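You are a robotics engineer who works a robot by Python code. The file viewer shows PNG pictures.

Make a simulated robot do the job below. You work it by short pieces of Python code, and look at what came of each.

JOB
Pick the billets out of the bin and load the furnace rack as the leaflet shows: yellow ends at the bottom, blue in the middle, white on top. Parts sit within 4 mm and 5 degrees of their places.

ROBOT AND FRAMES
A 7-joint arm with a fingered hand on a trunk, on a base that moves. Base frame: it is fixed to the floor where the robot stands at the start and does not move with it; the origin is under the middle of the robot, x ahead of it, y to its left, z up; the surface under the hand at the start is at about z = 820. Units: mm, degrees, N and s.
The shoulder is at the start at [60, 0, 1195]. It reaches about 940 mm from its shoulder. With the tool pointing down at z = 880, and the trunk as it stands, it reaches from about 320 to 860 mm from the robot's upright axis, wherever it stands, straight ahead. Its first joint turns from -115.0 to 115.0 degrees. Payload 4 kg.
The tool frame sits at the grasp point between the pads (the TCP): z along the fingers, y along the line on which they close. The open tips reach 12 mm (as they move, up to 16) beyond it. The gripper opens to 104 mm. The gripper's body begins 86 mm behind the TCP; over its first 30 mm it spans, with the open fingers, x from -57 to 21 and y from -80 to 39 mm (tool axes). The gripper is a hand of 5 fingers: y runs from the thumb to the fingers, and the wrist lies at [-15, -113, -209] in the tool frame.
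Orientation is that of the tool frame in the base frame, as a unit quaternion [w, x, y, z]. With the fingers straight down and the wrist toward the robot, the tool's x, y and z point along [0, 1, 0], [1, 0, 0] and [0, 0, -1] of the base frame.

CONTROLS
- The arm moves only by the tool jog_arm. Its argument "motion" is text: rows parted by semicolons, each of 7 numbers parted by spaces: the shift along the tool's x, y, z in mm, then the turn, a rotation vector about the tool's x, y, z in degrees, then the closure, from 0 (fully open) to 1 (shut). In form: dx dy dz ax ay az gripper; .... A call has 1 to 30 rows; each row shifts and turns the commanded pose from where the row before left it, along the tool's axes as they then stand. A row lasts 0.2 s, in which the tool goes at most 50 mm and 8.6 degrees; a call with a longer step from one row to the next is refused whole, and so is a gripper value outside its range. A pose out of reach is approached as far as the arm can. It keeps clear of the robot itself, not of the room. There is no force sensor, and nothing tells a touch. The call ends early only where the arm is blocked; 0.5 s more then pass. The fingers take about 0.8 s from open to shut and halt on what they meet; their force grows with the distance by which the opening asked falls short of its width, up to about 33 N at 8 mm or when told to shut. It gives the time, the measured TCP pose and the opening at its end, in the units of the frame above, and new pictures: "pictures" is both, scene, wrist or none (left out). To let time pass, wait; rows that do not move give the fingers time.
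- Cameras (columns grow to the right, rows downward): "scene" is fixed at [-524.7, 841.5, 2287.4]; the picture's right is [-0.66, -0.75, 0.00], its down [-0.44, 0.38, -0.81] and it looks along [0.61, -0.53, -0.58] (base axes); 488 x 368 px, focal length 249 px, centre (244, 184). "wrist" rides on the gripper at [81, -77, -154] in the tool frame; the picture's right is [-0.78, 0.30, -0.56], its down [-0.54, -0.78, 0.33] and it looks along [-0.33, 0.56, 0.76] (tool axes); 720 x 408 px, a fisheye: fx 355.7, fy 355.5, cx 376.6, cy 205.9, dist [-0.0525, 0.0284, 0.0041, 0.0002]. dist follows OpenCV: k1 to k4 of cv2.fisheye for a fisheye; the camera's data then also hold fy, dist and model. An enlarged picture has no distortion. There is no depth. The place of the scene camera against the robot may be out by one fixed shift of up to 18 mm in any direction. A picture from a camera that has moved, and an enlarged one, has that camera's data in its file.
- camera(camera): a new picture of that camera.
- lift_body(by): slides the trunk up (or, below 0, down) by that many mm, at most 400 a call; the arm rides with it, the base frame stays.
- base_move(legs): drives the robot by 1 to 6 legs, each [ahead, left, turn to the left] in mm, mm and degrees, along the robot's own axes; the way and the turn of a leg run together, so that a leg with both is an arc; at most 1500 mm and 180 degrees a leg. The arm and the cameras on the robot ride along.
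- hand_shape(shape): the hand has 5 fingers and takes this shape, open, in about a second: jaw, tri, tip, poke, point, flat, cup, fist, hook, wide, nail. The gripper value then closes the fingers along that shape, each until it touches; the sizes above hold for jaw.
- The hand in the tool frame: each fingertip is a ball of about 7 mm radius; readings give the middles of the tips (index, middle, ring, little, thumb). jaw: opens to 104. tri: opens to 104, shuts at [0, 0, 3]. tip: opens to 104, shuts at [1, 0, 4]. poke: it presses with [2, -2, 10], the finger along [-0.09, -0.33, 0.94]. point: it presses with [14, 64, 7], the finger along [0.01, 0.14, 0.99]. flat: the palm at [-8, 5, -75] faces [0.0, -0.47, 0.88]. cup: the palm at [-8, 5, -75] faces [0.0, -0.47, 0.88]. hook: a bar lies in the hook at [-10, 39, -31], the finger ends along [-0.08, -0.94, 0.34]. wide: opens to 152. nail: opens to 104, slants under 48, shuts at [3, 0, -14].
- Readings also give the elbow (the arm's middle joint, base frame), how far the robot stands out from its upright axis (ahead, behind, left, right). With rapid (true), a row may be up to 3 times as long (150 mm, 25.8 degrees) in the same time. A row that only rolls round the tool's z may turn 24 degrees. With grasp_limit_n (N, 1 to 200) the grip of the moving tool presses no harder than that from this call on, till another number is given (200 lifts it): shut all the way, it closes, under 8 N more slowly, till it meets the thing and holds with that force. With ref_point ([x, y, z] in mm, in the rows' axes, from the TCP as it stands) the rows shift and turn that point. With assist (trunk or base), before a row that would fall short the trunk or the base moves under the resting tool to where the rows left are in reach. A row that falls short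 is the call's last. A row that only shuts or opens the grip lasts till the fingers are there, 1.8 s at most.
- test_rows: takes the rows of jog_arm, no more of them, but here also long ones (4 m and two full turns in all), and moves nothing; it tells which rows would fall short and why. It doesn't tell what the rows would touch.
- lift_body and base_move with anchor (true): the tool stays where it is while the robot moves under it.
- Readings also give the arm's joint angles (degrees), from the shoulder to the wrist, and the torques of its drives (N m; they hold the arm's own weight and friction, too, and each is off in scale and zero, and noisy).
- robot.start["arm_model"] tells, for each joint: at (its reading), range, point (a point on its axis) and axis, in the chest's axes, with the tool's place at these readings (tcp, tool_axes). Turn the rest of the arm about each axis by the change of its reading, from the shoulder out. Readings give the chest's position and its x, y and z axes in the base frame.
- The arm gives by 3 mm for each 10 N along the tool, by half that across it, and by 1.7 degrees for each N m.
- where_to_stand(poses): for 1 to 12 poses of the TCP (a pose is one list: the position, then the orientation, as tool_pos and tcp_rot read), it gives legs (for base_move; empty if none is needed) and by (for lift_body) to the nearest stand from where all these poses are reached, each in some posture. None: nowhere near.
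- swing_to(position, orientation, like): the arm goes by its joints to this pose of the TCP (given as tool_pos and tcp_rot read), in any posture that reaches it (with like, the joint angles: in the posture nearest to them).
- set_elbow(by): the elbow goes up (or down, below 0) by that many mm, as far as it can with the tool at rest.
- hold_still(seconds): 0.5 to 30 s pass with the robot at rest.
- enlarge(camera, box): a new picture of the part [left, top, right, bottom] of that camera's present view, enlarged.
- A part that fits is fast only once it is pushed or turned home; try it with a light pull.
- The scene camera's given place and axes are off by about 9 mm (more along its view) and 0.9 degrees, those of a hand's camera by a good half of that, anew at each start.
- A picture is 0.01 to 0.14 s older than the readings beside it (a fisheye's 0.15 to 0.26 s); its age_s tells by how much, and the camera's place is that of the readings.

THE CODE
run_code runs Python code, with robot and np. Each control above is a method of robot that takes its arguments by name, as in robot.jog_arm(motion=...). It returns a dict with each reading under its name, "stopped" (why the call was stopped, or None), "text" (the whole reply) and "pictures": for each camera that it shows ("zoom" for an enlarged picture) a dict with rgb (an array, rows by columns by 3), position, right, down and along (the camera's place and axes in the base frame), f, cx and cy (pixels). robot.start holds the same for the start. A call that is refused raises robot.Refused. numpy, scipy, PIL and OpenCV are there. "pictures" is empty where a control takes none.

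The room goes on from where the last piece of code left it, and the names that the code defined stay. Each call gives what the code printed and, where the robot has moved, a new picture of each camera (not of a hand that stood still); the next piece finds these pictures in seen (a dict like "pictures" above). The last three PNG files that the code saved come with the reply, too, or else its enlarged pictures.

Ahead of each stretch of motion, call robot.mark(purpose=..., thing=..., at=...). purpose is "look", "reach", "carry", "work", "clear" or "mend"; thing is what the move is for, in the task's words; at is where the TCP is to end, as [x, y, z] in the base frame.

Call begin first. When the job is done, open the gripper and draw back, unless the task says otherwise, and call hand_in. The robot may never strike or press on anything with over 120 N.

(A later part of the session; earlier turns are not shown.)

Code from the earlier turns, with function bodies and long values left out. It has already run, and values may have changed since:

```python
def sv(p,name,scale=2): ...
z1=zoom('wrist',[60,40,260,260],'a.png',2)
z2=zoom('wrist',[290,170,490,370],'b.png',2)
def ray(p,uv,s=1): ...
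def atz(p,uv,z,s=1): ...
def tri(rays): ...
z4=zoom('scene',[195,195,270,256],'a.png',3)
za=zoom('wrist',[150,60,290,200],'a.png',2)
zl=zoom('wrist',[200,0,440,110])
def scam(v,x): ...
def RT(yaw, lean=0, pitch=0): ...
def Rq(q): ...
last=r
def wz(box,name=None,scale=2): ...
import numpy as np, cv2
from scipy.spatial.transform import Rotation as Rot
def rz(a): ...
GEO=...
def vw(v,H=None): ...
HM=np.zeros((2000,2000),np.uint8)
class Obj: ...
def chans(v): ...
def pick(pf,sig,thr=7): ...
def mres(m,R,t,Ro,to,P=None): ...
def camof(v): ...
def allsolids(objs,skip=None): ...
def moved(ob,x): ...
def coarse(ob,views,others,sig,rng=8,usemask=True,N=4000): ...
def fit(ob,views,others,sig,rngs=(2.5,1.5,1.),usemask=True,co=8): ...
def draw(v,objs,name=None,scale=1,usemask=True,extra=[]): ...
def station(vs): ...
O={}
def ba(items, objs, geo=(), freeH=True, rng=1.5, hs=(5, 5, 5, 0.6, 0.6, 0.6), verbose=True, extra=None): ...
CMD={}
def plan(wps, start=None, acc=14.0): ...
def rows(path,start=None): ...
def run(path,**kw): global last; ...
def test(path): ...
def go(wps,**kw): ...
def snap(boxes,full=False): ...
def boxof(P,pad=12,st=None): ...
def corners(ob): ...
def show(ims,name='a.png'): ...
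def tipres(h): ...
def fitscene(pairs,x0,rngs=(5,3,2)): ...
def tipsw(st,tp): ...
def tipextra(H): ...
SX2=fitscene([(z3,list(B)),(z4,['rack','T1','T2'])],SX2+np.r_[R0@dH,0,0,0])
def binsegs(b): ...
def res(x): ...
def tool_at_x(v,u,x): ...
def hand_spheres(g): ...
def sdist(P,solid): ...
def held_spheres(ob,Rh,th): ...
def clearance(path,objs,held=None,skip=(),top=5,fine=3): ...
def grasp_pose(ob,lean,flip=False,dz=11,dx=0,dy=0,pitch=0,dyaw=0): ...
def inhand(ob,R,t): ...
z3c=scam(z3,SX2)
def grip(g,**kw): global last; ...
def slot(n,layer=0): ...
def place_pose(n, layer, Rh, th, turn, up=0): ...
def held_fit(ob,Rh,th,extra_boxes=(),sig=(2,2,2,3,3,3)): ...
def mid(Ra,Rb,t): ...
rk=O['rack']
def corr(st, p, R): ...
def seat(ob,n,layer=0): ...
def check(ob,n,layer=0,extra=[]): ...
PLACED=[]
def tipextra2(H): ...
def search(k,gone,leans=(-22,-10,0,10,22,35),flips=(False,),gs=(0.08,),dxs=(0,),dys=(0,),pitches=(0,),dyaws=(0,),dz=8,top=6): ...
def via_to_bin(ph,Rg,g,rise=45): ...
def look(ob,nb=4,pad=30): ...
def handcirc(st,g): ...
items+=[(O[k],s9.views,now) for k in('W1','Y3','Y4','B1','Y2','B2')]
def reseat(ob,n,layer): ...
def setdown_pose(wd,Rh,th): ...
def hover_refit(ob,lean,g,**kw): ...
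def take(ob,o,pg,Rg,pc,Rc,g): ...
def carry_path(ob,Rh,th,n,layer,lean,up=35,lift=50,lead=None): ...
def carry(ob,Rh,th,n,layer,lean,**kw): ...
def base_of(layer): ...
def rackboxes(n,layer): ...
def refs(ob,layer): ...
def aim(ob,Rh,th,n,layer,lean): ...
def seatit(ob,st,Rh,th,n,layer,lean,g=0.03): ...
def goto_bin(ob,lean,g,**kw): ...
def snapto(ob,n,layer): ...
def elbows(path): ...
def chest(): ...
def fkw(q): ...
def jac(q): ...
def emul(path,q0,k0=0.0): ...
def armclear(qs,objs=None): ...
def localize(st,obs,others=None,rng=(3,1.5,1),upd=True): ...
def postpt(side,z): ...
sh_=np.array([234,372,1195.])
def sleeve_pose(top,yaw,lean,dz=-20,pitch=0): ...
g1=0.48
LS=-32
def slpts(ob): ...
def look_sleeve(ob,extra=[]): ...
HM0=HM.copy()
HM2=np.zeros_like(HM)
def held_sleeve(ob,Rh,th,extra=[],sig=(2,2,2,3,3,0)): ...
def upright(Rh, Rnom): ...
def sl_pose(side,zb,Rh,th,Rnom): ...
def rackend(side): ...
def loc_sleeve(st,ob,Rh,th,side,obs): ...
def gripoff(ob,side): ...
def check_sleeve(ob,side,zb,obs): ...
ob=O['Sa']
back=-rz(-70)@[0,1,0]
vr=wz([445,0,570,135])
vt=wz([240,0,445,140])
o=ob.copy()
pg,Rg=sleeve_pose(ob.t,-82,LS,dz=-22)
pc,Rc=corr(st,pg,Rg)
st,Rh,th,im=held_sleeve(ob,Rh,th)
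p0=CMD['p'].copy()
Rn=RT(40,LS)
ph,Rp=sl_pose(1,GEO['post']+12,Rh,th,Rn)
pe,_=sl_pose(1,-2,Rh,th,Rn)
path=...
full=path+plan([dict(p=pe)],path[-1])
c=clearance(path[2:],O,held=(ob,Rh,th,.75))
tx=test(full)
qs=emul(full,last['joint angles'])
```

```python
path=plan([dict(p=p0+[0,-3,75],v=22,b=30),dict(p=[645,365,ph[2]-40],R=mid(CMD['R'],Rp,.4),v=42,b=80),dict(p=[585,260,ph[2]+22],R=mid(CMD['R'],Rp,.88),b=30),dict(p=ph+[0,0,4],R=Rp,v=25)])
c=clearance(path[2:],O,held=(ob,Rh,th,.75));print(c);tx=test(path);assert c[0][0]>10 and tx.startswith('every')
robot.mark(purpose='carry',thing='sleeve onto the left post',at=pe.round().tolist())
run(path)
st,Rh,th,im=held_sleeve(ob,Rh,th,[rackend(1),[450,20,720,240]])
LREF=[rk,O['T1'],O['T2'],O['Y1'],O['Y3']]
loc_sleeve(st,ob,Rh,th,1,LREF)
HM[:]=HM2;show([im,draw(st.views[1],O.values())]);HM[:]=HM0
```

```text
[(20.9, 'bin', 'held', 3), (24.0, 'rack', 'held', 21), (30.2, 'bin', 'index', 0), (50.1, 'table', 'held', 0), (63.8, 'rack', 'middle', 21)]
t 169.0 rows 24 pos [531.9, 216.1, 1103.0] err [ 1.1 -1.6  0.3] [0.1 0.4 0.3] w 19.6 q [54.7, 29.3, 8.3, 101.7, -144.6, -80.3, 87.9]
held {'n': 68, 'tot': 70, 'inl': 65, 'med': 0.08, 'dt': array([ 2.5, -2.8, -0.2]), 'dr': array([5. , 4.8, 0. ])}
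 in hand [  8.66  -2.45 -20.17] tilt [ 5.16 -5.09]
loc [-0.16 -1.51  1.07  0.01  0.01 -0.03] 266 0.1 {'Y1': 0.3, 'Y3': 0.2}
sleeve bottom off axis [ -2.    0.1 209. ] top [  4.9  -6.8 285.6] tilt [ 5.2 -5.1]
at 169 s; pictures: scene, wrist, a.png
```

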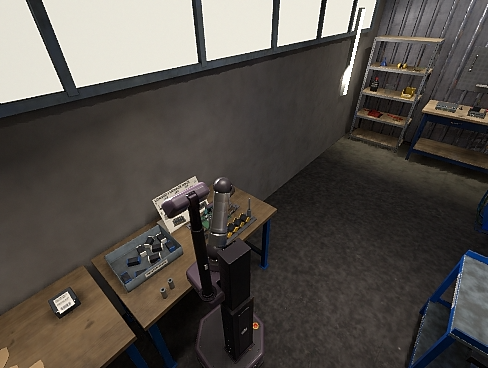

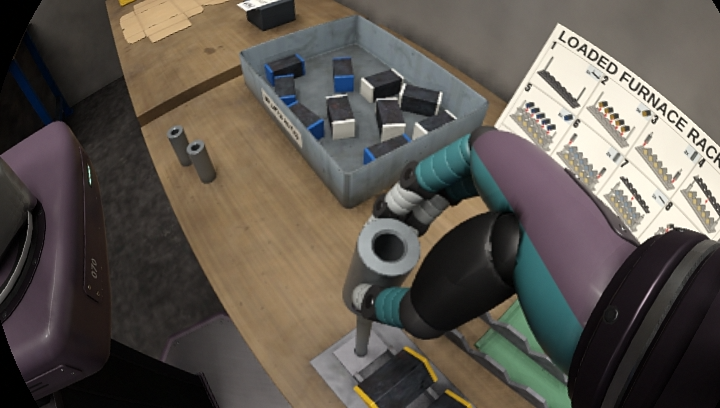

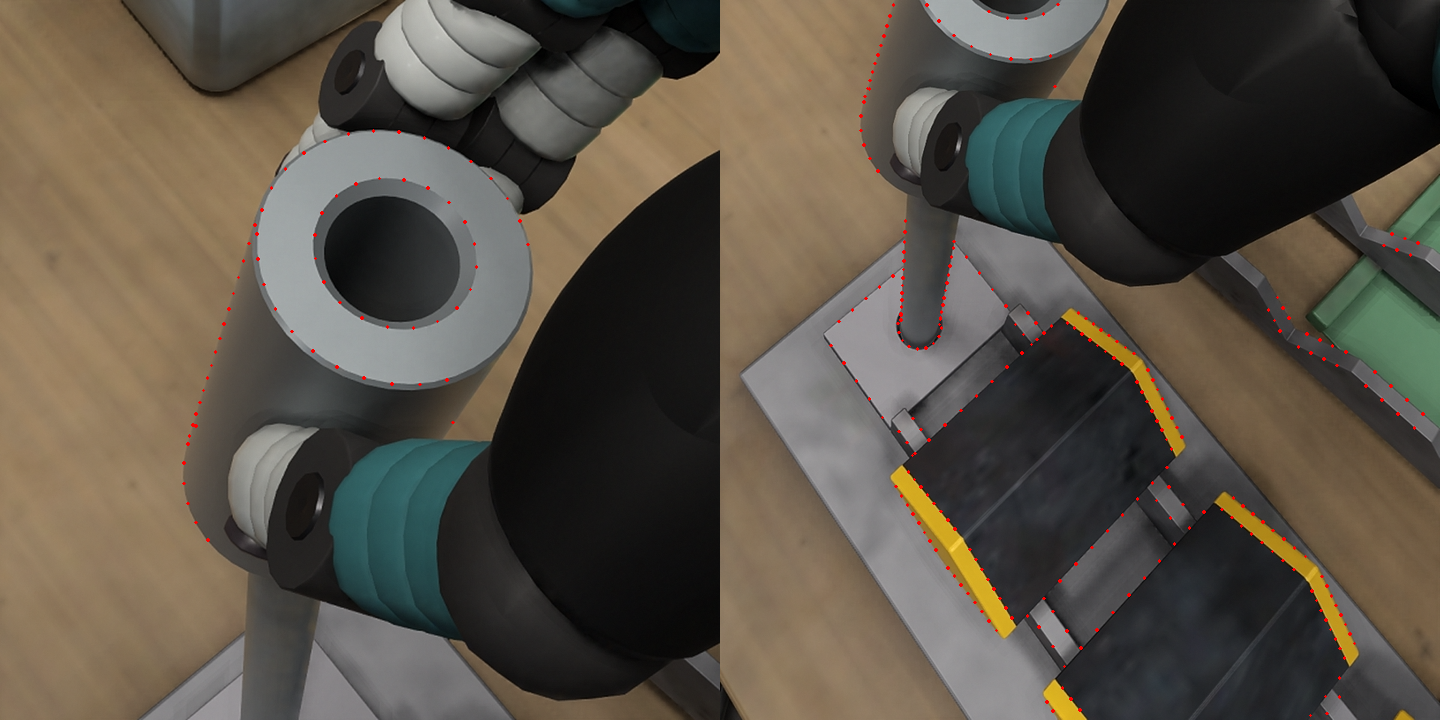

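```python
pe,Rp=sl_pose(1,-2,Rh,th,Rn)
S,nm=hand_spheres(.72);P=S[:,:3]@Rp.T+pe;d=np.min([sdist(P,s) for s in rk.solids()],0)-S[:,3]
print({k:round(float(d[np.array(nm)==k].min()),1) for k in set(nm)}, 'palm etc; above sleeve:',round(float(d[P[:,2]>pe[2]+45].min()),1))
print(last['fingertips'])
ph,Rp=sl_pose(1,GEO['post']+7,Rh,th,Rn);pc,Rc=corr(st,ph,Rp)
assert d[P[:,2]>pe[2]+45].min()>4
run(plan([dict(p=pc,R=Rc,v=14,b=3),dict(p=pc+[0,0,-40],v=8)]))
st,Rh,th,im=held_sleeve(ob,Rh,th,[rackend(1),[450,20,720,240]])
loc_sleeve(st,ob,Rh,th,1,LREF)
show([im])
```

```text
{'little': 36.7, 'ring': 21.6, 'cam': 61.3, 'thumb': 4.4, 'wrist': 48.3, 'palm': 13.2, 'middle': 10.3, 'index': 11.7} palm etc; above sleeve: 13.2
[[9.0, 11.8, 4.0], [-8.5, 13.8, 3.7], [-25.0, -5.2, -65.4], [-37.2, -6.0, -70.0], [0.7, -25.8, 3.6]]
t 171.2 rows 9 pos [530.8, 222.6, 1054.1] err [ 2.9 -0.1  0.7] [0.1 0.4 0.4] w 19.5 q [54.6, 30.1, 8.0, 108.6, -141.9, -68.6, 78.2]
held {'n': 50, 'tot': 68, 'inl': 47, 'med': 0.1, 'dt': array([ 0.4, -0.1, -0.3]), 'dr': array([-0.5, -0. , -0. ])}
 in hand [  8.22  -2.26 -20.05] tilt [0.02 0.45]
loc [-0.28 -0.76  2.52  0.05  0.02 -0.12] 269 0.1 {'Y1': 0.1, 'Y3': 0.0}
sleeve bottom off axis [  0.6   1.1 161.5] top [  0.6   1.6 238.7] tilt [0.  0.4]
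at 171 s; pictures: scene, wrist, a.png
```

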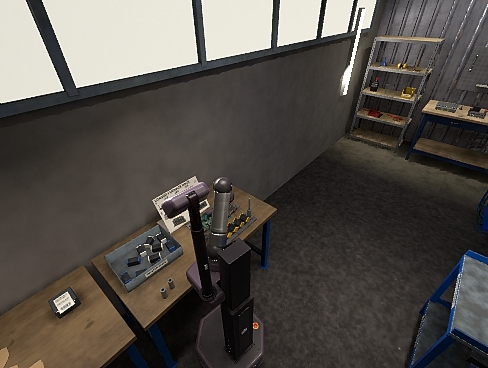

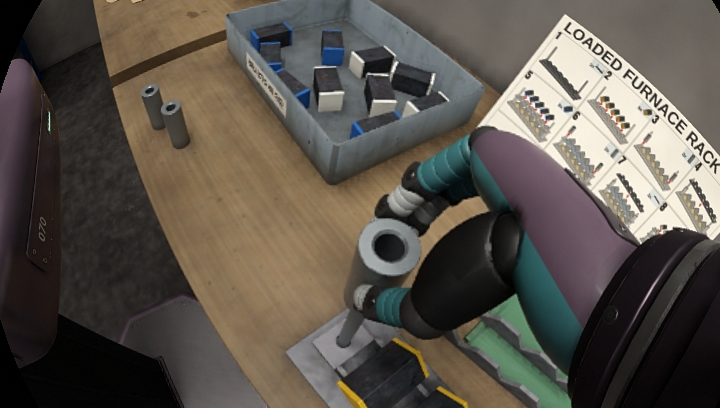

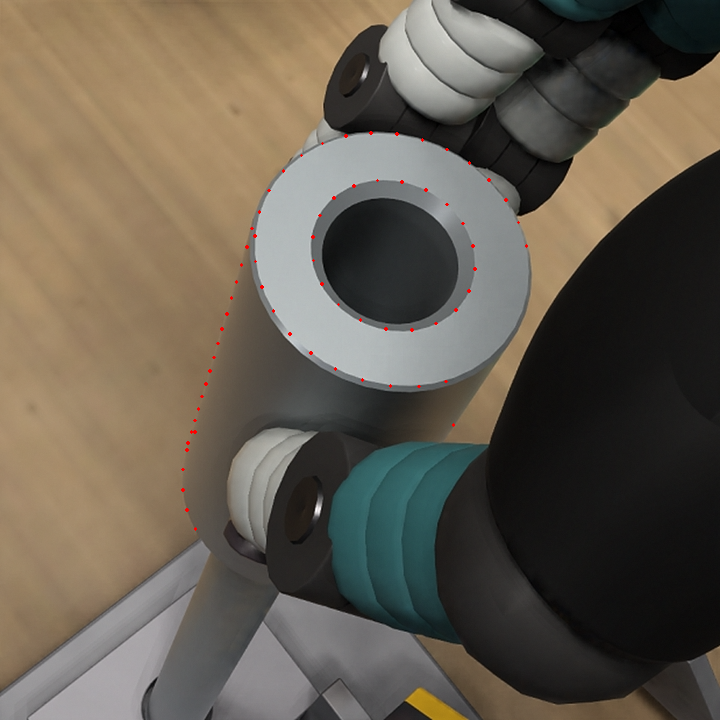

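```python
d,zb=gripoff(ob,1);p0=CMD['p'].copy()
run(plan([dict(p=p0-d+[0,0,-12],v=8,b=5),dict(p=p0-d+[0,0,-(zb-12)],v=16)]))
st,Rh,th,im=held_sleeve(ob,Rh,th,[rackend(1),[450,0,720,240]])
loc_sleeve(st,ob,Rh,th,1,LREF)
HM[:]=HM2;show([im,draw(st.views[1],O.values())]);HM[:]=HM0
```

```text
t 174.4 rows 12 pos [528.5, 221.0, 902.7] err [ 1.2 -0.2 -1.2] [0.2 0.3 0.4] w 19.6 q [55.8, 52.4, 9.0, 106.1, -139.3, -52.6, 65.3]
held {'n': 52, 'tot': 68, 'inl': 51, 'med': 0.11, 'dt': array([-0. , -1.1,  1. ]), 'dr': array([1.3, 0.3, 0. ])}
 in hand [  7.88  -2.96 -21.27] tilt [ 0.18 -0.87]
loc [-0.54 -1.76  1.08  0.07  0.02 -0.04] 180 0.1 {'Y1': 0.0, 'Y3': 0.1}
sleeve bottom off axis [-1.1  0.6  9.8] top [-0.9 -0.6 87. ] tilt [ 0.2 -0.9]
at 174 s; pictures: scene, wrist, a.png
```

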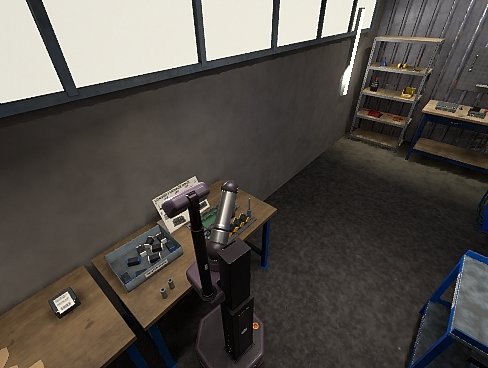

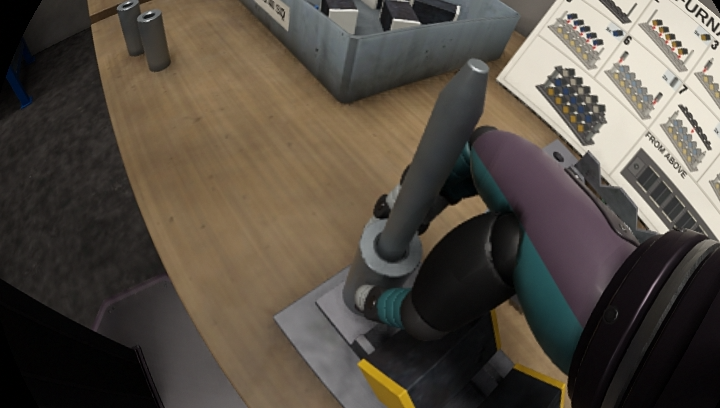

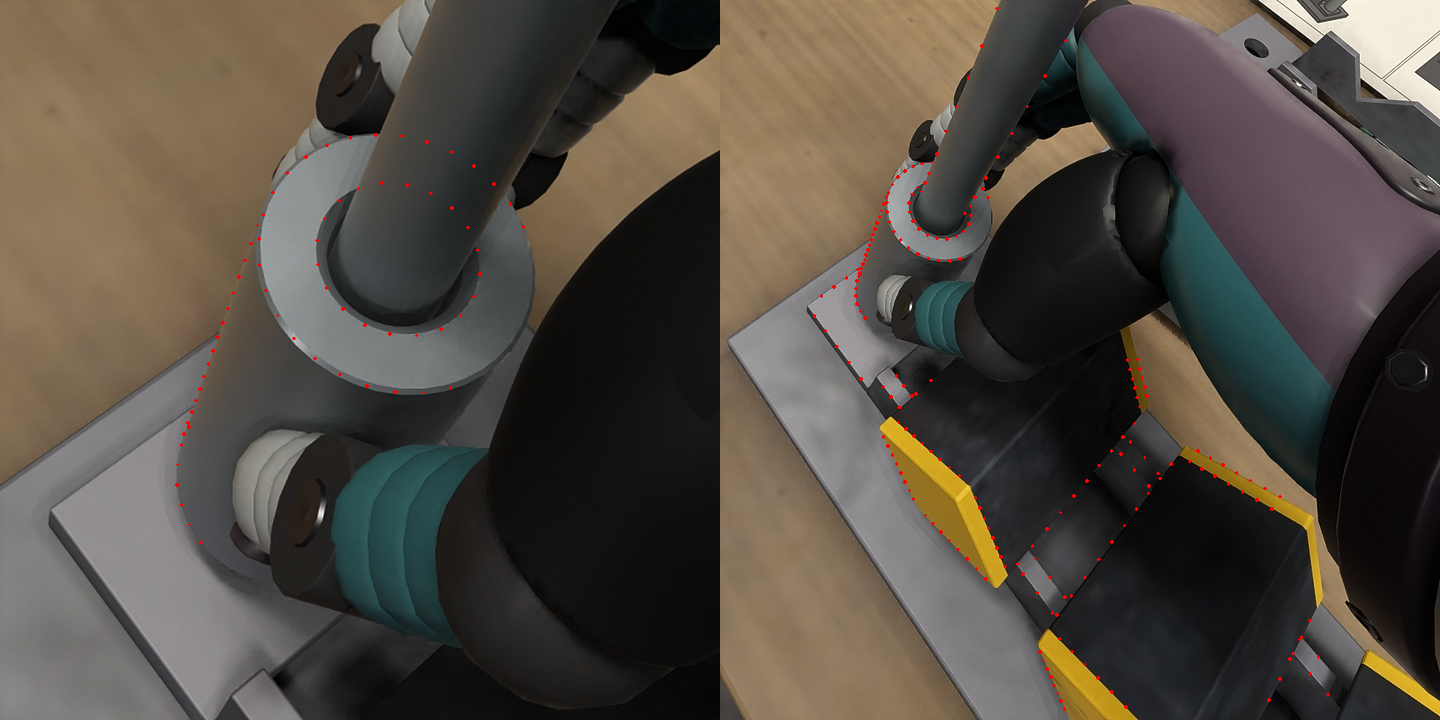

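```python
d,zb=gripoff(ob,1)
go([dict(p=CMD['p']-d*0.5+[0,0,-(zb+2.3)],v=7)])
robot.mark(purpose='clear',thing='sleeve on the left post',at=(CMD['p']+[35,-40,60]).round().tolist())
grip(0.5)
st,im=check_sleeve(ob,1,-2,LREF);show([im])
# green mat under the trays, and the leaflet's foot
print('mat',[atz(vw(za),u,829.2,2) for u in((798,815),(1183,178))],[atz(vw(zb),u,829.2,2) for u in((704,1015),)],'mat floor',tri([ray(vw(zb),(640,1017),2),ray(vw(z2),(412,207),2)]))
print('leaflet foot',atz(vw(zl),(1035,1022),819.5,2),atz(vw(zl),(0,325),819.5,2),atz(vw(z1),(908,0),819.5,2))
z4c=scam(z4,SX2);print(atz(z4c,(326,203),819.5,3),atz(z3c,(1100,172),819.5,3))
T=O['T1']
def tray_grasp(T,zc=-4.3,da=0):
    R=T.R@RT(0);return T.t+T.R@[0,da,zc]-R@[0,0,3.0],R
pg,Rg=tray_grasp(T);g1=0.24;p0=CMD['p'].copy();back=-rz(40)@[0,1,0]
path=plan([dict(p=p0+back*22+[0,0,50],v=22,b=20),dict(p=p0+back*90+[0,0,110],R=mid(CMD['R'],Rg,.15),b=40),dict(p=[670,45,975],R=mid(CMD['R'],Rg,.85),g=g1,b=40),dict(p=pg+[0,0,75],R=Rg,v=32)])
c=clearance(path,O);print(c);full=path+plan([dict(p=pg)],path[-1]);print(clearance(full[-5:],O));tx=test(full);print(tx)
qs=emul(full,last['joint angles']);print(qs[::4].round(0));print(armclear(qs))
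```

```text
t 175.2 rows 2 pos [530.4, 220.9, 892.7] err [ 2.6 -0.5  0.9] [0.2 0.3 0.5] w 19.6 q [55.7, 54.2, 8.8, 105.5, -138.9, -51.9, 64.3]
grip t 176.7 w 51.9 None [[8.4, 32.9, 3.6], [-8.8, 33.6, 3.9], [-25.5, -7.7, -56.1], [-36.1, -8.1, -61.8], [-0.1, -33.5, 2.9]] [529.6, 221.6, 890.5]
loc [-0.69 -1.58  0.31  0.06  0.01 -0.02] 153 0.1 {'Y1': 0.0, 'Y3': 0.0}
{'n': 54, 'tot': 57, 'inl': 51, 'med': 0.11, 'dt': array([-1.2,  0.1,  1.2]), 'dr': array([0., 0., 0.])} top at [-1.2  0.2 76.4]
Traceback (most recent call last):
  File "code66", line 8, in <module>
    print('mat',[atz(vw(za),u,829.2,2) for u in((798,815),(1183,178))],[atz(vw(zb),u,829.2,2) for u in((704,1015),)],'mat floor',tri([ray(vw(zb),(640,1017),2),ray(vw(z2),(412,207),2)]))
                                                                            ~~^^^^
TypeError: argument of type 'numpy.float64' is not iterable
at 177 s; pictures: scene, wrist, a.png
```

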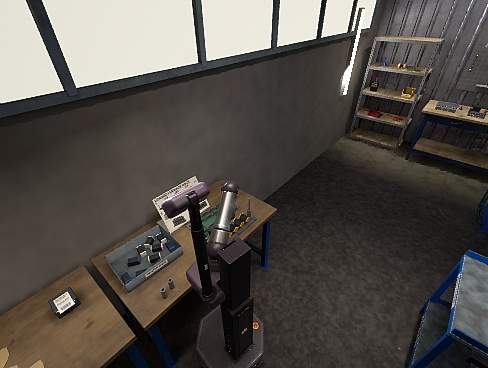

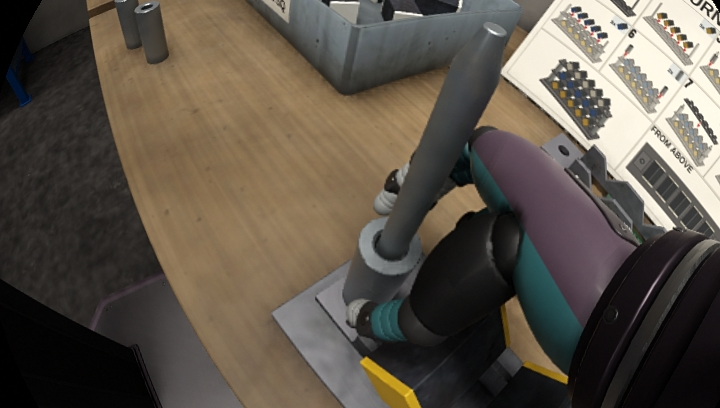

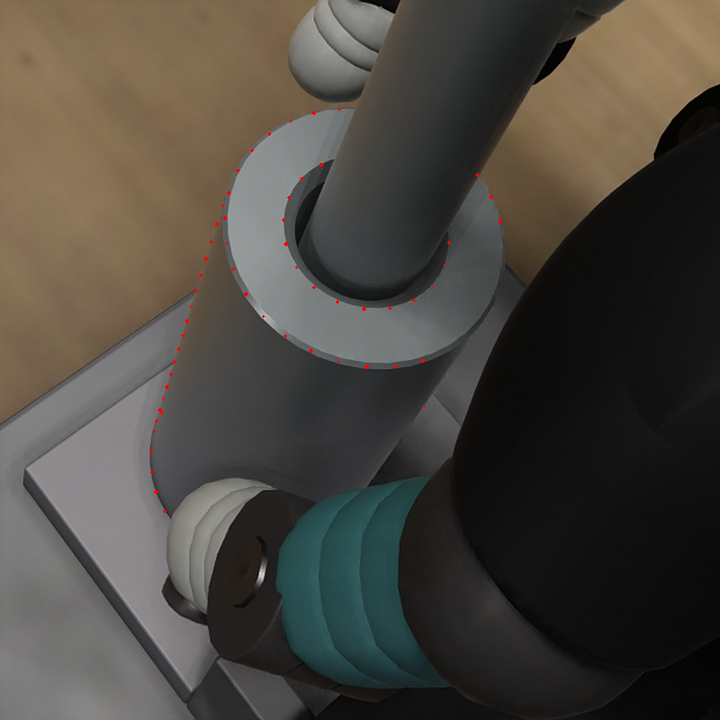

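```python
vzb=items[0][1][3]
print('mat',[atz(vw(za),u,829.2,2) for u in((798,815),(1183,178))],atz(vw(vzb),(704,1015),829.2,2))
c=atz(vw(vzb),(704,1015),829.2,2);c2=atz(vw(vzb),(662,1000),829.2,2)
print('rib foot',tri([ray(vw(vzb),(674,1040),2),(atz(vw(vzb),(702,1020),829.2,2),np.array([0,0,1.]))]))
print('leaflet foot',atz(vw(zl),(1035,1022),819.5,2),atz(vw(zl),(0,325),819.5,2),atz(vw(z1),(908,0),819.5,2))
z4c=scam(z4,SX2);print(atz(z4c,(326,203),819.5,3),atz(z3c,(1100,172),819.5,3))
T=O['T1']
def tray_grasp(T,zc=-4.3,da=0):
    R=T.R@RT(0);return T.t+T.R@[0,da,zc]-R@[0,0,3.0],R
pg,Rg=tray_grasp(T);g1=0.24;p0=CMD['p'].copy();back=-rz(40)@[0,1,0]
path=plan([dict(p=p0+back*22+[0,0,50],v=22,b=20),dict(p=p0+back*90+[0,0,110],R=mid(CMD['R'],Rg,.15),b=40),dict(p=[670,45,975],R=mid(CMD['R'],Rg,.85),g=g1,b=40),dict(p=pg+[0,0,75],R=Rg,v=32)])
c=clearance(path,O);print(c);full=path+plan([dict(p=pg)],path[-1]);print(clearance(full[-5:],O));tx=test(full);print(tx)
qs=emul(full,last['joint angles']);print(qs[::4].round(0));print(armclear(qs))
```

```text
mat [array([659.45, 141.38, 829.2 ]), array([844.67, 166.92, 829.2 ])] [691.63 -83.42 829.2 ]
rib foot (array([690.56, -83.48, 819.7 ]), [0.0, 0.0])
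leaflet foot [926.18 -25.37 819.5 ] [874.65 342.84 819.5 ] [868.09 393.52 819.5 ]
[926.04 -30.58 819.5 ] [867.21 388.4  819.5 ]
[(6.9, 'Sa', 'thumb', 0), (13.1, 'rack', 'palm', 0), (24.7, 'Y1', 'little', 0), (42.2, 'T1', 'middle', 14), (42.2, 'T2', 'middle', 14)]
[(4.4, 'T1', 'index', 4), (5.4, 'table', 'middle', 4), (31.3, 'T2', 'middle', 2), (33.6, 'rack', 'thumb', 4), (50.3, 'Y4', 'thumb', 4)]
every row is in reach
fingertips at the last pose, as now bent (base frame): [[737.0, 26.0, 833.0], [742.0, 9.0, 833.0], [708.0, -17.0, 893.0], [709.0, -28.0, 899.0], [675.0, 0.0, 834.0]]
[[  56.   53.    9.  106. -139.  -52.   65.]
 [  55.   46.    8.  102. -140.  -59.   72.]
 [  54.   45.    6.   91. -138.  -57.   79.]
 [  52.   55.    6.   80. -132.  -40.   78.]
 [  53.   63.    7.   75. -130.  -36.   75.]]
[(90, 'rack', 0), (97, 'Sd', 19), (110, 'Y2', 19)]
at 177 s; pictures: scene, wrist
```

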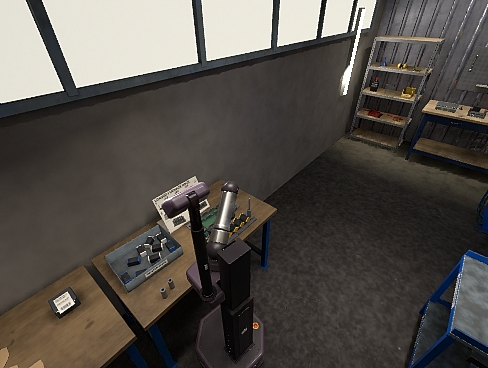

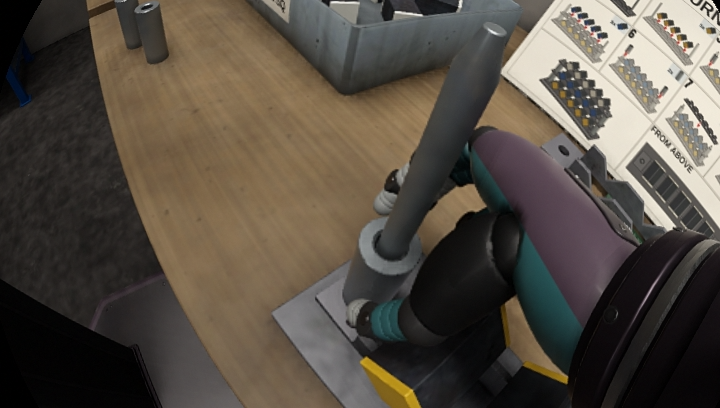

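```python
O['leaf'].t=np.array([990.,195,819.5]);O['leaf'].dim=(92,212,270)
robot.mark(purpose='reach',thing='tray for the middle layer',at=pg.round().tolist())
run(path)
def traybox(T,a0,a1,pad=6): return boxof(np.array([[x,y,z] for x in(-30,30) for y in np.linspace(a0,a1,4) for z in(-10,20)])@T.R.T+T.t,pad)
def traysnap(T,extra=[]): return snap([traybox(T,-20,110),traybox(T,110,226),traybox(T,-226,-110)]+list(extra))
HM[:]=HM0
st=traysnap(T,[traybox(O['T2'],20,226)])
o=T.copy();print(fit(o,st.views,[q for q in O.values() if q is not T],[3,3,2,.1,.1,.3],co=5),o.t,o.yaw())
print(last['fingertips'],last['joint torques'])
show([draw(v,[o]) for v in st.views[:2]]);show([draw(st.views[2],[o])],'b.png')
```

```text
t 180.3 rows 15 pos [705.7, 8.2, 910.1] err [ 0.7  0.5 -2.8] [0.5 0.2 0.5] w 79.4 q [52.0, 60.4, 6.1, 75.0, -131.5, -38.4, 78.1]
{'n': 311, 'tot': 311, 'inl': 306, 'med': 0.1, 'dt': array([ 0.4,  0.8, -0.6]), 'dr': array([-0.1, -0. , -0.1])} [705.47   8.58 838.58] 14.624255886825384
[[9.1, 45.7, 4.1], [-8.4, 45.8, 4.2], [-25.1, -7.3, -54.8], [-36.1, -8.1, -61.8], [-0.5, -48.2, 2.8]] [0.47, -21.85, 1.65, -5.76, 0.62, -0.05, -0.02]
at 180 s; pictures: scene, wrist, a.png, b.png
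```

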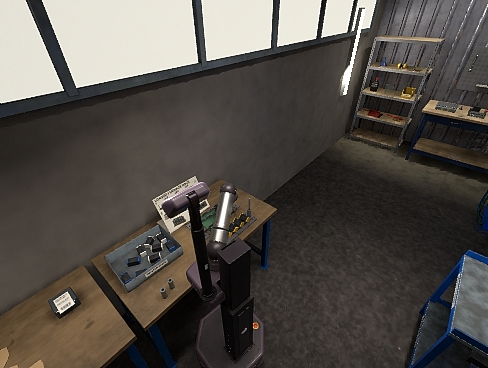

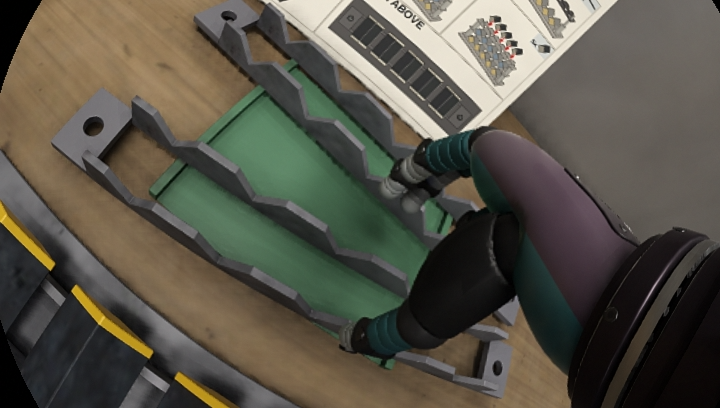

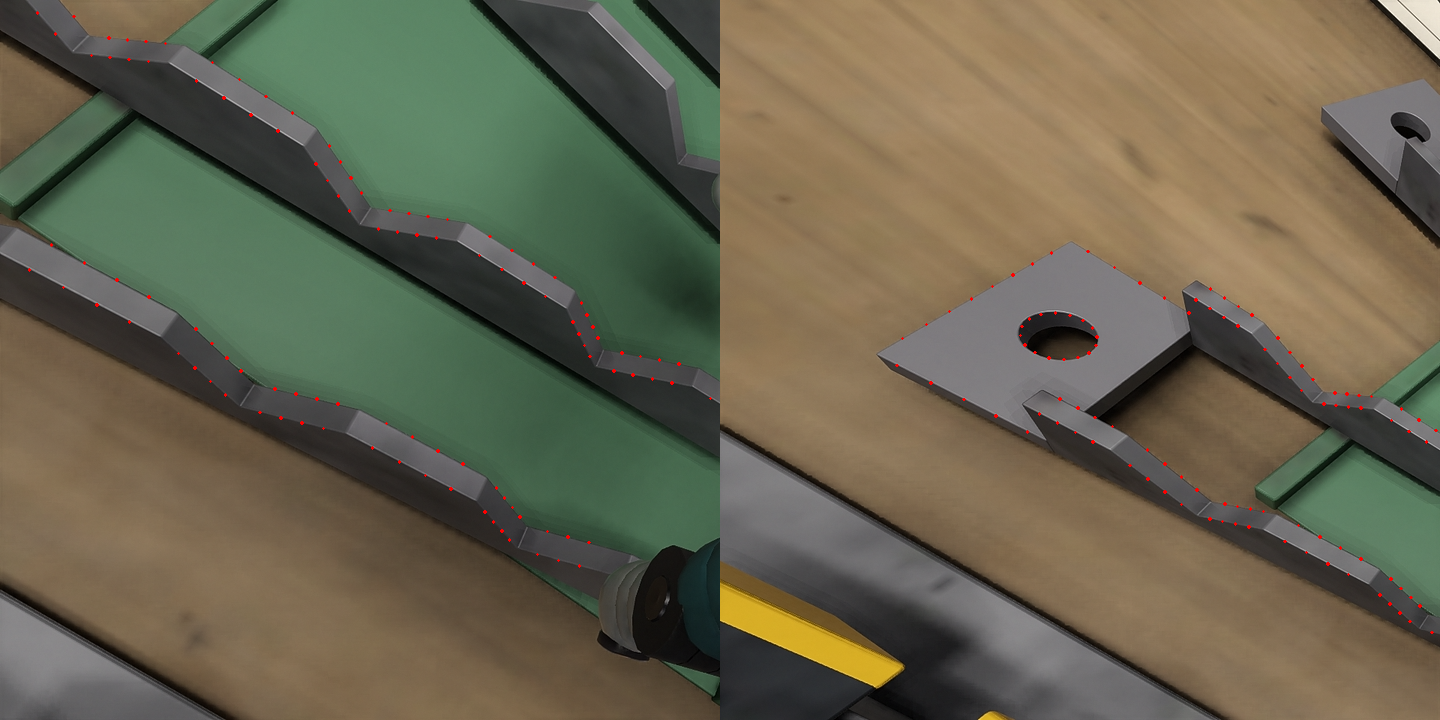

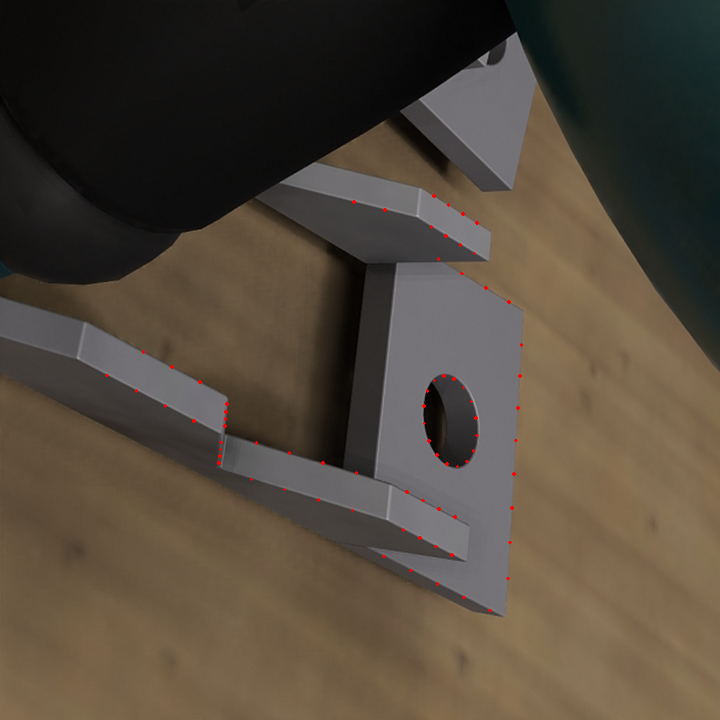

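```python
T.R,T.t=o.R,o.t
pg,Rg=tray_grasp(T);pc,Rc=corr(st,pg,Rg)
run(plan([dict(p=pc+[0,0,40],R=Rc,v=25,b=10),dict(p=pc,v=11)]))
st=traysnap(T);o=T.copy();print(fit(o,st.views,[q for q in O.values() if q is not T],[3,3,3,.1,.1,.3],co=5))
R_,t_=st.tool();print('tips in tray frame',((np.array(last['fingertips'])@R_.T+t_-o.t)@o.R).round(1)[[0,1,4]])
v=wz([320,150,460,380]);v['st']=st;sv(v,'a.png',1.3)
```

```text
t 182.4 rows 8 pos [704.2, 10.2, 837.9] err [ 0.5  1.7 -3. ] [0.2 0.2 0.7] w 79.4 q [53.6, 69.3, 9.1, 72.6, -128.7, -32.4, 70.9]
{'n': 254, 'tot': 254, 'inl': 253, 'med': 0.09, 'dt': array([-1. ,  0.7, -0.7]), 'dr': array([0.1, 0. , 0.2])}
tips in tray frame [[ 46.9   9.4  -4.3]
 [ 47.   -8.1  -4.3]
 [-47.   -0.1  -2.9]]
at 182 s; pictures: scene, wrist, a.png
```

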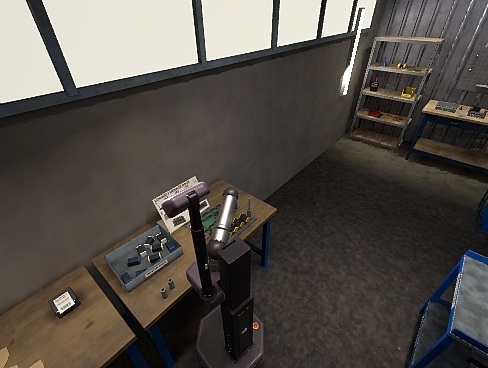

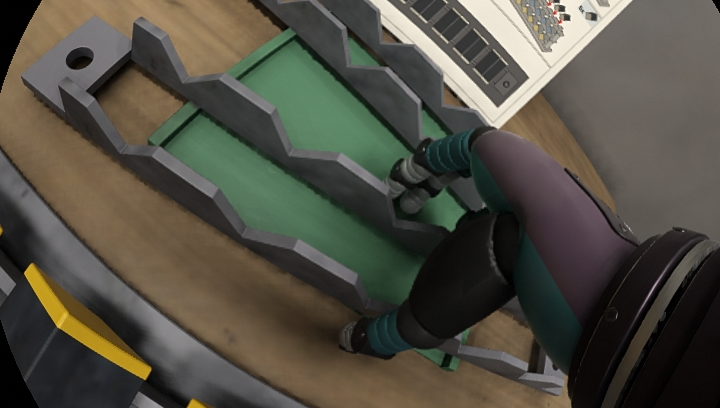

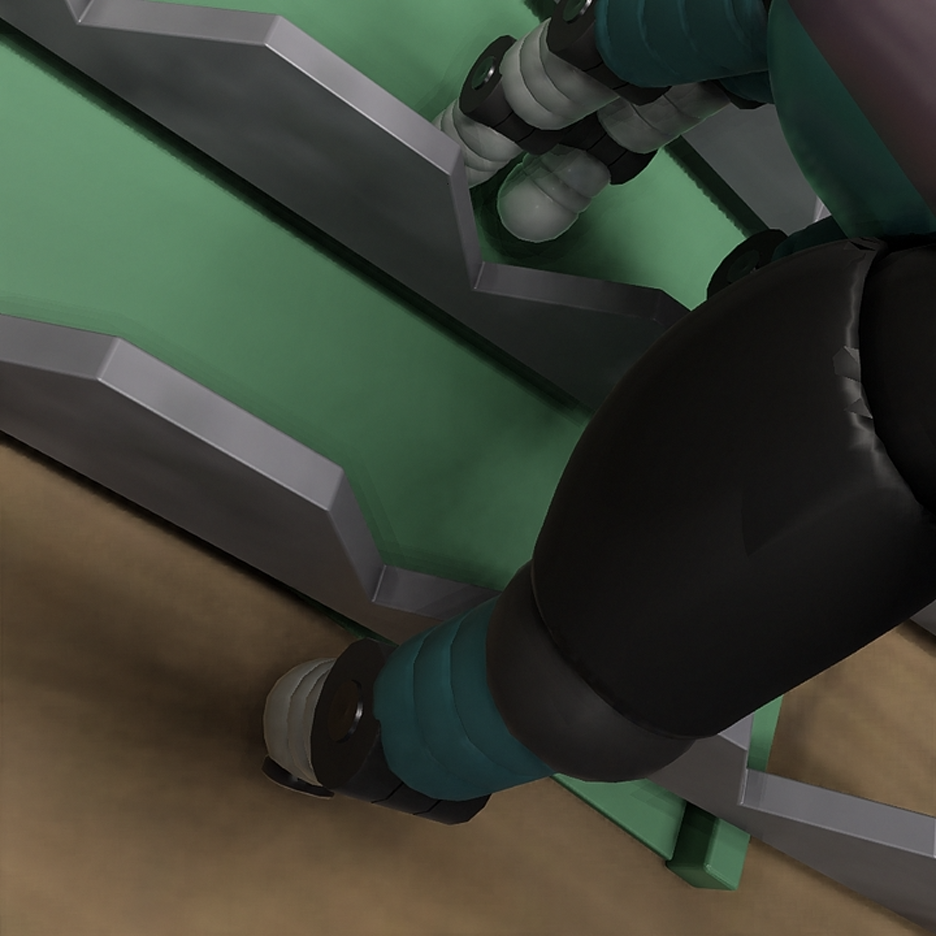

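```python
T.R,T.t=o.R,o.t
run([dict(p=CMD['p']+[0,0,-1.5],R=CMD['R'],g=g1)])
Rh,th=inhand(T,R_,t_+[0,0,-1.5])
grip(1,grasp_limit_n=200)
def held_tray(T,Rh,th,extra=[],sig=(2,2,2,2,2,1),co=6):
    R=Rq(last['tcp_rot']);t=np.array(last['tool_pos']);T.R=R@Rh;T.t=t+R@th
    st=traysnap(T,extra);R,t=st.tool();T.R=R@Rh;T.t=t+R@th
    print('held',fit(T,st.views[:3],O.values(),sig,co=co))
    a,b=inhand(T,R,t);print(' in hand',b,'turn',Rot.from_matrix(a@Rh.T).as_rotvec(degrees=True),'level',np.degrees(T.R[2,:2]).round(2),'yaw',round(T.yaw(),2))
    print(' tips in tray',((np.array(last['fingertips'])-b)@a).round(1)[[0,1,4]].tolist())
    return st,a,b
pe=postpt(1,75.2+10)/2+postpt(-1,75.2+10)/2
robot.mark(purpose='carry',thing='tray onto the posts',at=pe.round().tolist())
go([dict(p=CMD['p']+[0,0,22],v=7)])
st,Rh,th=held_tray(T,Rh,th)
show([draw(v,[T]) for v in st.views[:2]])
```

```text
t 183.0 rows 1 pos [705.8, 9.4, 837.2] err [ 2.1  0.9 -2.2] [0.2 0.2 0.7] w 79.4 q [53.6, 69.4, 9.1, 72.5, -128.7, -32.4, 70.9]
grip t 184.7 w 50.9 None [[9.0, 29.5, 5.0], [-8.8, 29.9, 3.6], [-24.1, -6.7, -56.7], [-35.5, -7.6, -64.3], [0.3, -37.4, 3.0]] [706.1, 9.7, 837.1]
t 186.9 rows 4 pos [706.2, 10.3, 859.9] err [ 2.5  1.8 -1.5] [0.3 0.  0.7] w 41.6 q [53.8, 66.0, 9.5, 74.5, -130.5, -33.0, 73.3]
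held {'n': 264, 'tot': 266, 'inl': 261, 'med': 0.09, 'dt': array([-0.3,  0.1,  0.5]), 'dr': array([ 2.2,  0.6, -0.2])}
 in hand [-0.26 -1.51 -2.13] turn [0.06 2.29 0.22] level [0.04 2.27] yaw 14.58
 tips in tray [[31.0, 9.0, -7.5], [31.4, -8.7, -5.3], [-34.4, 0.1, -6.0]]
at 187 s; pictures: scene, wrist, a.png
```

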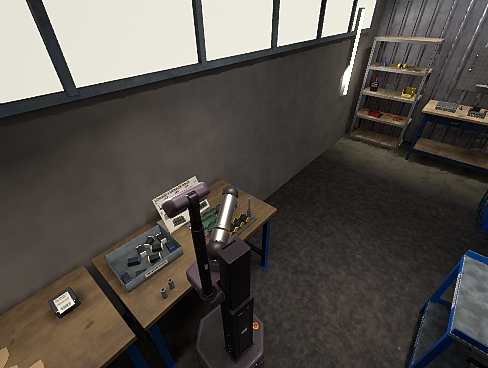

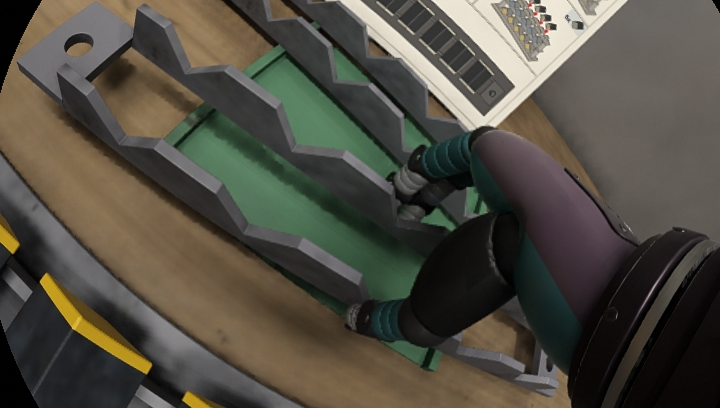

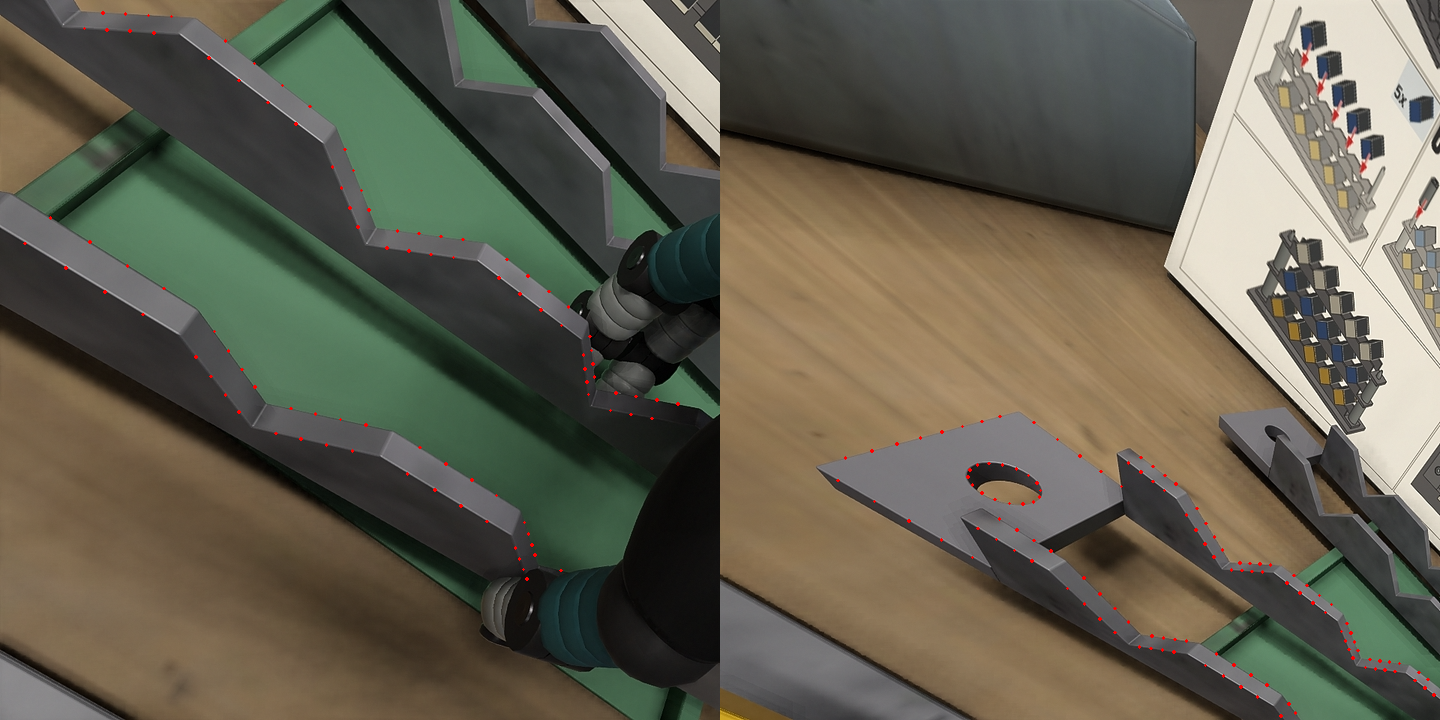

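```python
last=robot.hold_still(seconds=1.0);print(last['time_s'],last['width'])
st,Rh,th=held_tray(T,Rh,th)
v=wz([335,160,450,345]);v['st']=st;sv(v,'a.png',1.3)
```

```text
187.9 41.6
held {'n': 260, 'tot': 262, 'inl': 258, 'med': 0.09, 'dt': array([ 0.,  0., -0.]), 'dr': array([-0.4, -0.1,  0. ])}
 in hand [-0.23 -1.47 -2.09] turn [-0.04 -0.4  -0.02] level [0.08 1.86] yaw 14.59
 tips in tray [[30.9, 9.0, -7.5], [31.4, -8.7, -5.4], [-34.4, 0.1, -5.9]]
at 188 s; pictures: scene, wrist, a.png
```

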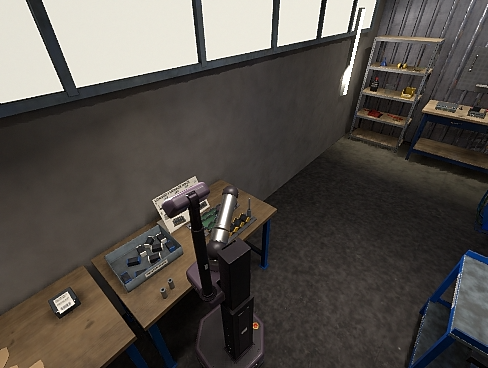

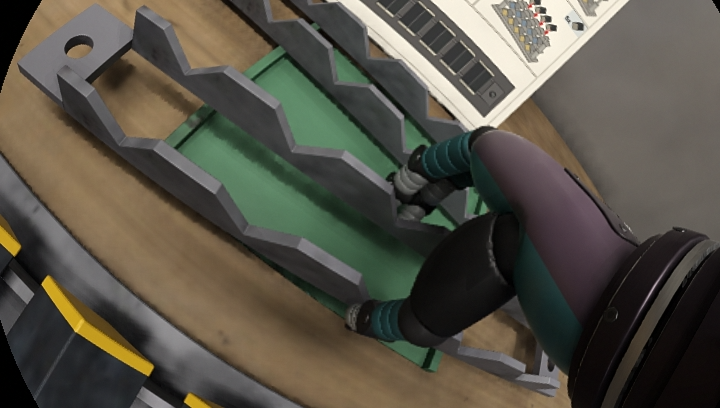

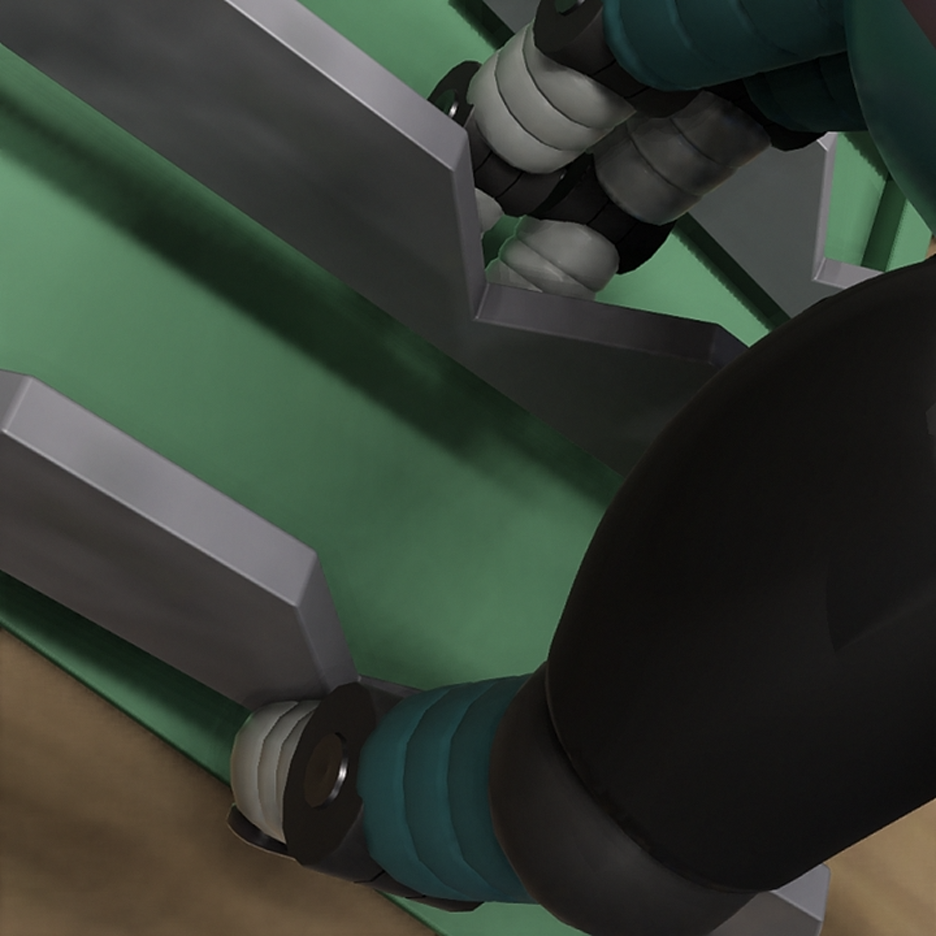

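```python
def tray_pose(zb,Rh,th):
    # tray level and square to the rack, its underside zb above the rack's notch level
    R=rk.R@Rh.T;return rk.t+rk.R@[0,0,zb+10]-R@th,R
ph,Rp=tray_pose(GEO['post']+22,Rh,th);p0=CMD['p'].copy()
path=plan([dict(p=[p0[0]-15,p0[1],ph[2]+5],R=mid(CMD['R'],Rp,.6),v=30,b=70),dict(p=ph+[-2,0,3],R=Rp,v=26)],acc=7)
c=clearance(path,O,held=(T,Rh,th,.5));print(c);tx=test(path+plan([dict(p=tray_pose(75.2,Rh,th)[0])],path[-1]));print(tx)
assert c[0][0]>10 and tx.startswith('every')
run(path)
last=robot.hold_still(seconds=0.6)
def rackviews(): return [rackend(1),rackend(-1)]
def tray_state(T,Rh,th,refs_):
    st,Rh,th=held_tray(T,Rh,th,rackviews())
    localize(st,refs_,rng=(4,2,1));R_,t_=st.tool();T.R=R_@Rh;T.t=t_+R_@th
    print('holes vs posts (across, along, underside height): left',(rk.R.T@(T.R@[0,205,-10]+T.t-postpt(1,0))).round(1),'right',(rk.R.T@(T.R@[0,-205,-10]+T.t-postpt(-1,0))).round(1))
    return st,Rh,th
TREF=[rk,O['Sa'],O['Sd']]+PLACED
st,Rh,th=tray_state(T,Rh,th,TREF)
show([draw(v,O.values()) for v in st.views[1:3]]);show([draw(v,O.values()) for v in st.views[3:5]],'b.png')
```

```text
[(32.2, 'T2', 'held', 0), (32.8, 'rack', 'held', 11), (33.0, 'table', 'held', 0), (35.9, 'table', 'middle', 0), (44.0, 'T2', 'middle', 0)]
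every row is in reach
fingertips at the last pose, as now bent (base frame): [[588.0, 26.0, 917.0], [591.0, 8.0, 917.0], [558.0, -10.0, 987.0], [559.0, -22.0, 992.0], [524.0, 8.0, 918.0]]
t 191.5 rows 15 pos [560.1, 12.6, 1063.8] err [ 5.  -0.9 -0.7] [ 0.3 -0.1  0.8] w 40.6 q [62.3, 29.3, 1.7, 100.8, -130.4, -45.3, 75.4]
held {'n': 254, 'tot': 255, 'inl': 252, 'med': 0.09, 'dt': array([-0.3,  0.1, -0.3]), 'dr': array([-0.7,  0. ,  0.7])}
 in hand [-0.04 -1.75 -1.84] turn [ 0.09 -0.7  -0.7 ] level [-0.08 -0.32] yaw 9.02
 tips in tray [[31.3, 8.6, -7.0], [32.0, -8.3, -5.9], [-34.1, 0.4, -5.7]]
loc [-0.27  0.05 -0.43 -0.43 -0.01 -0.19] 725 0.11 {'Y1': 0.5, 'Y3': 0.5, 'Y4': 0.6, 'Y2': 0.2, 'Y5': 0.0}
holes vs posts (across, along, underside height): left [ -2.1  -1.3 213.3] right [  6.2  -1.1 218.3]
at 192 s; pictures: scene, wrist, a.png, b.png
```

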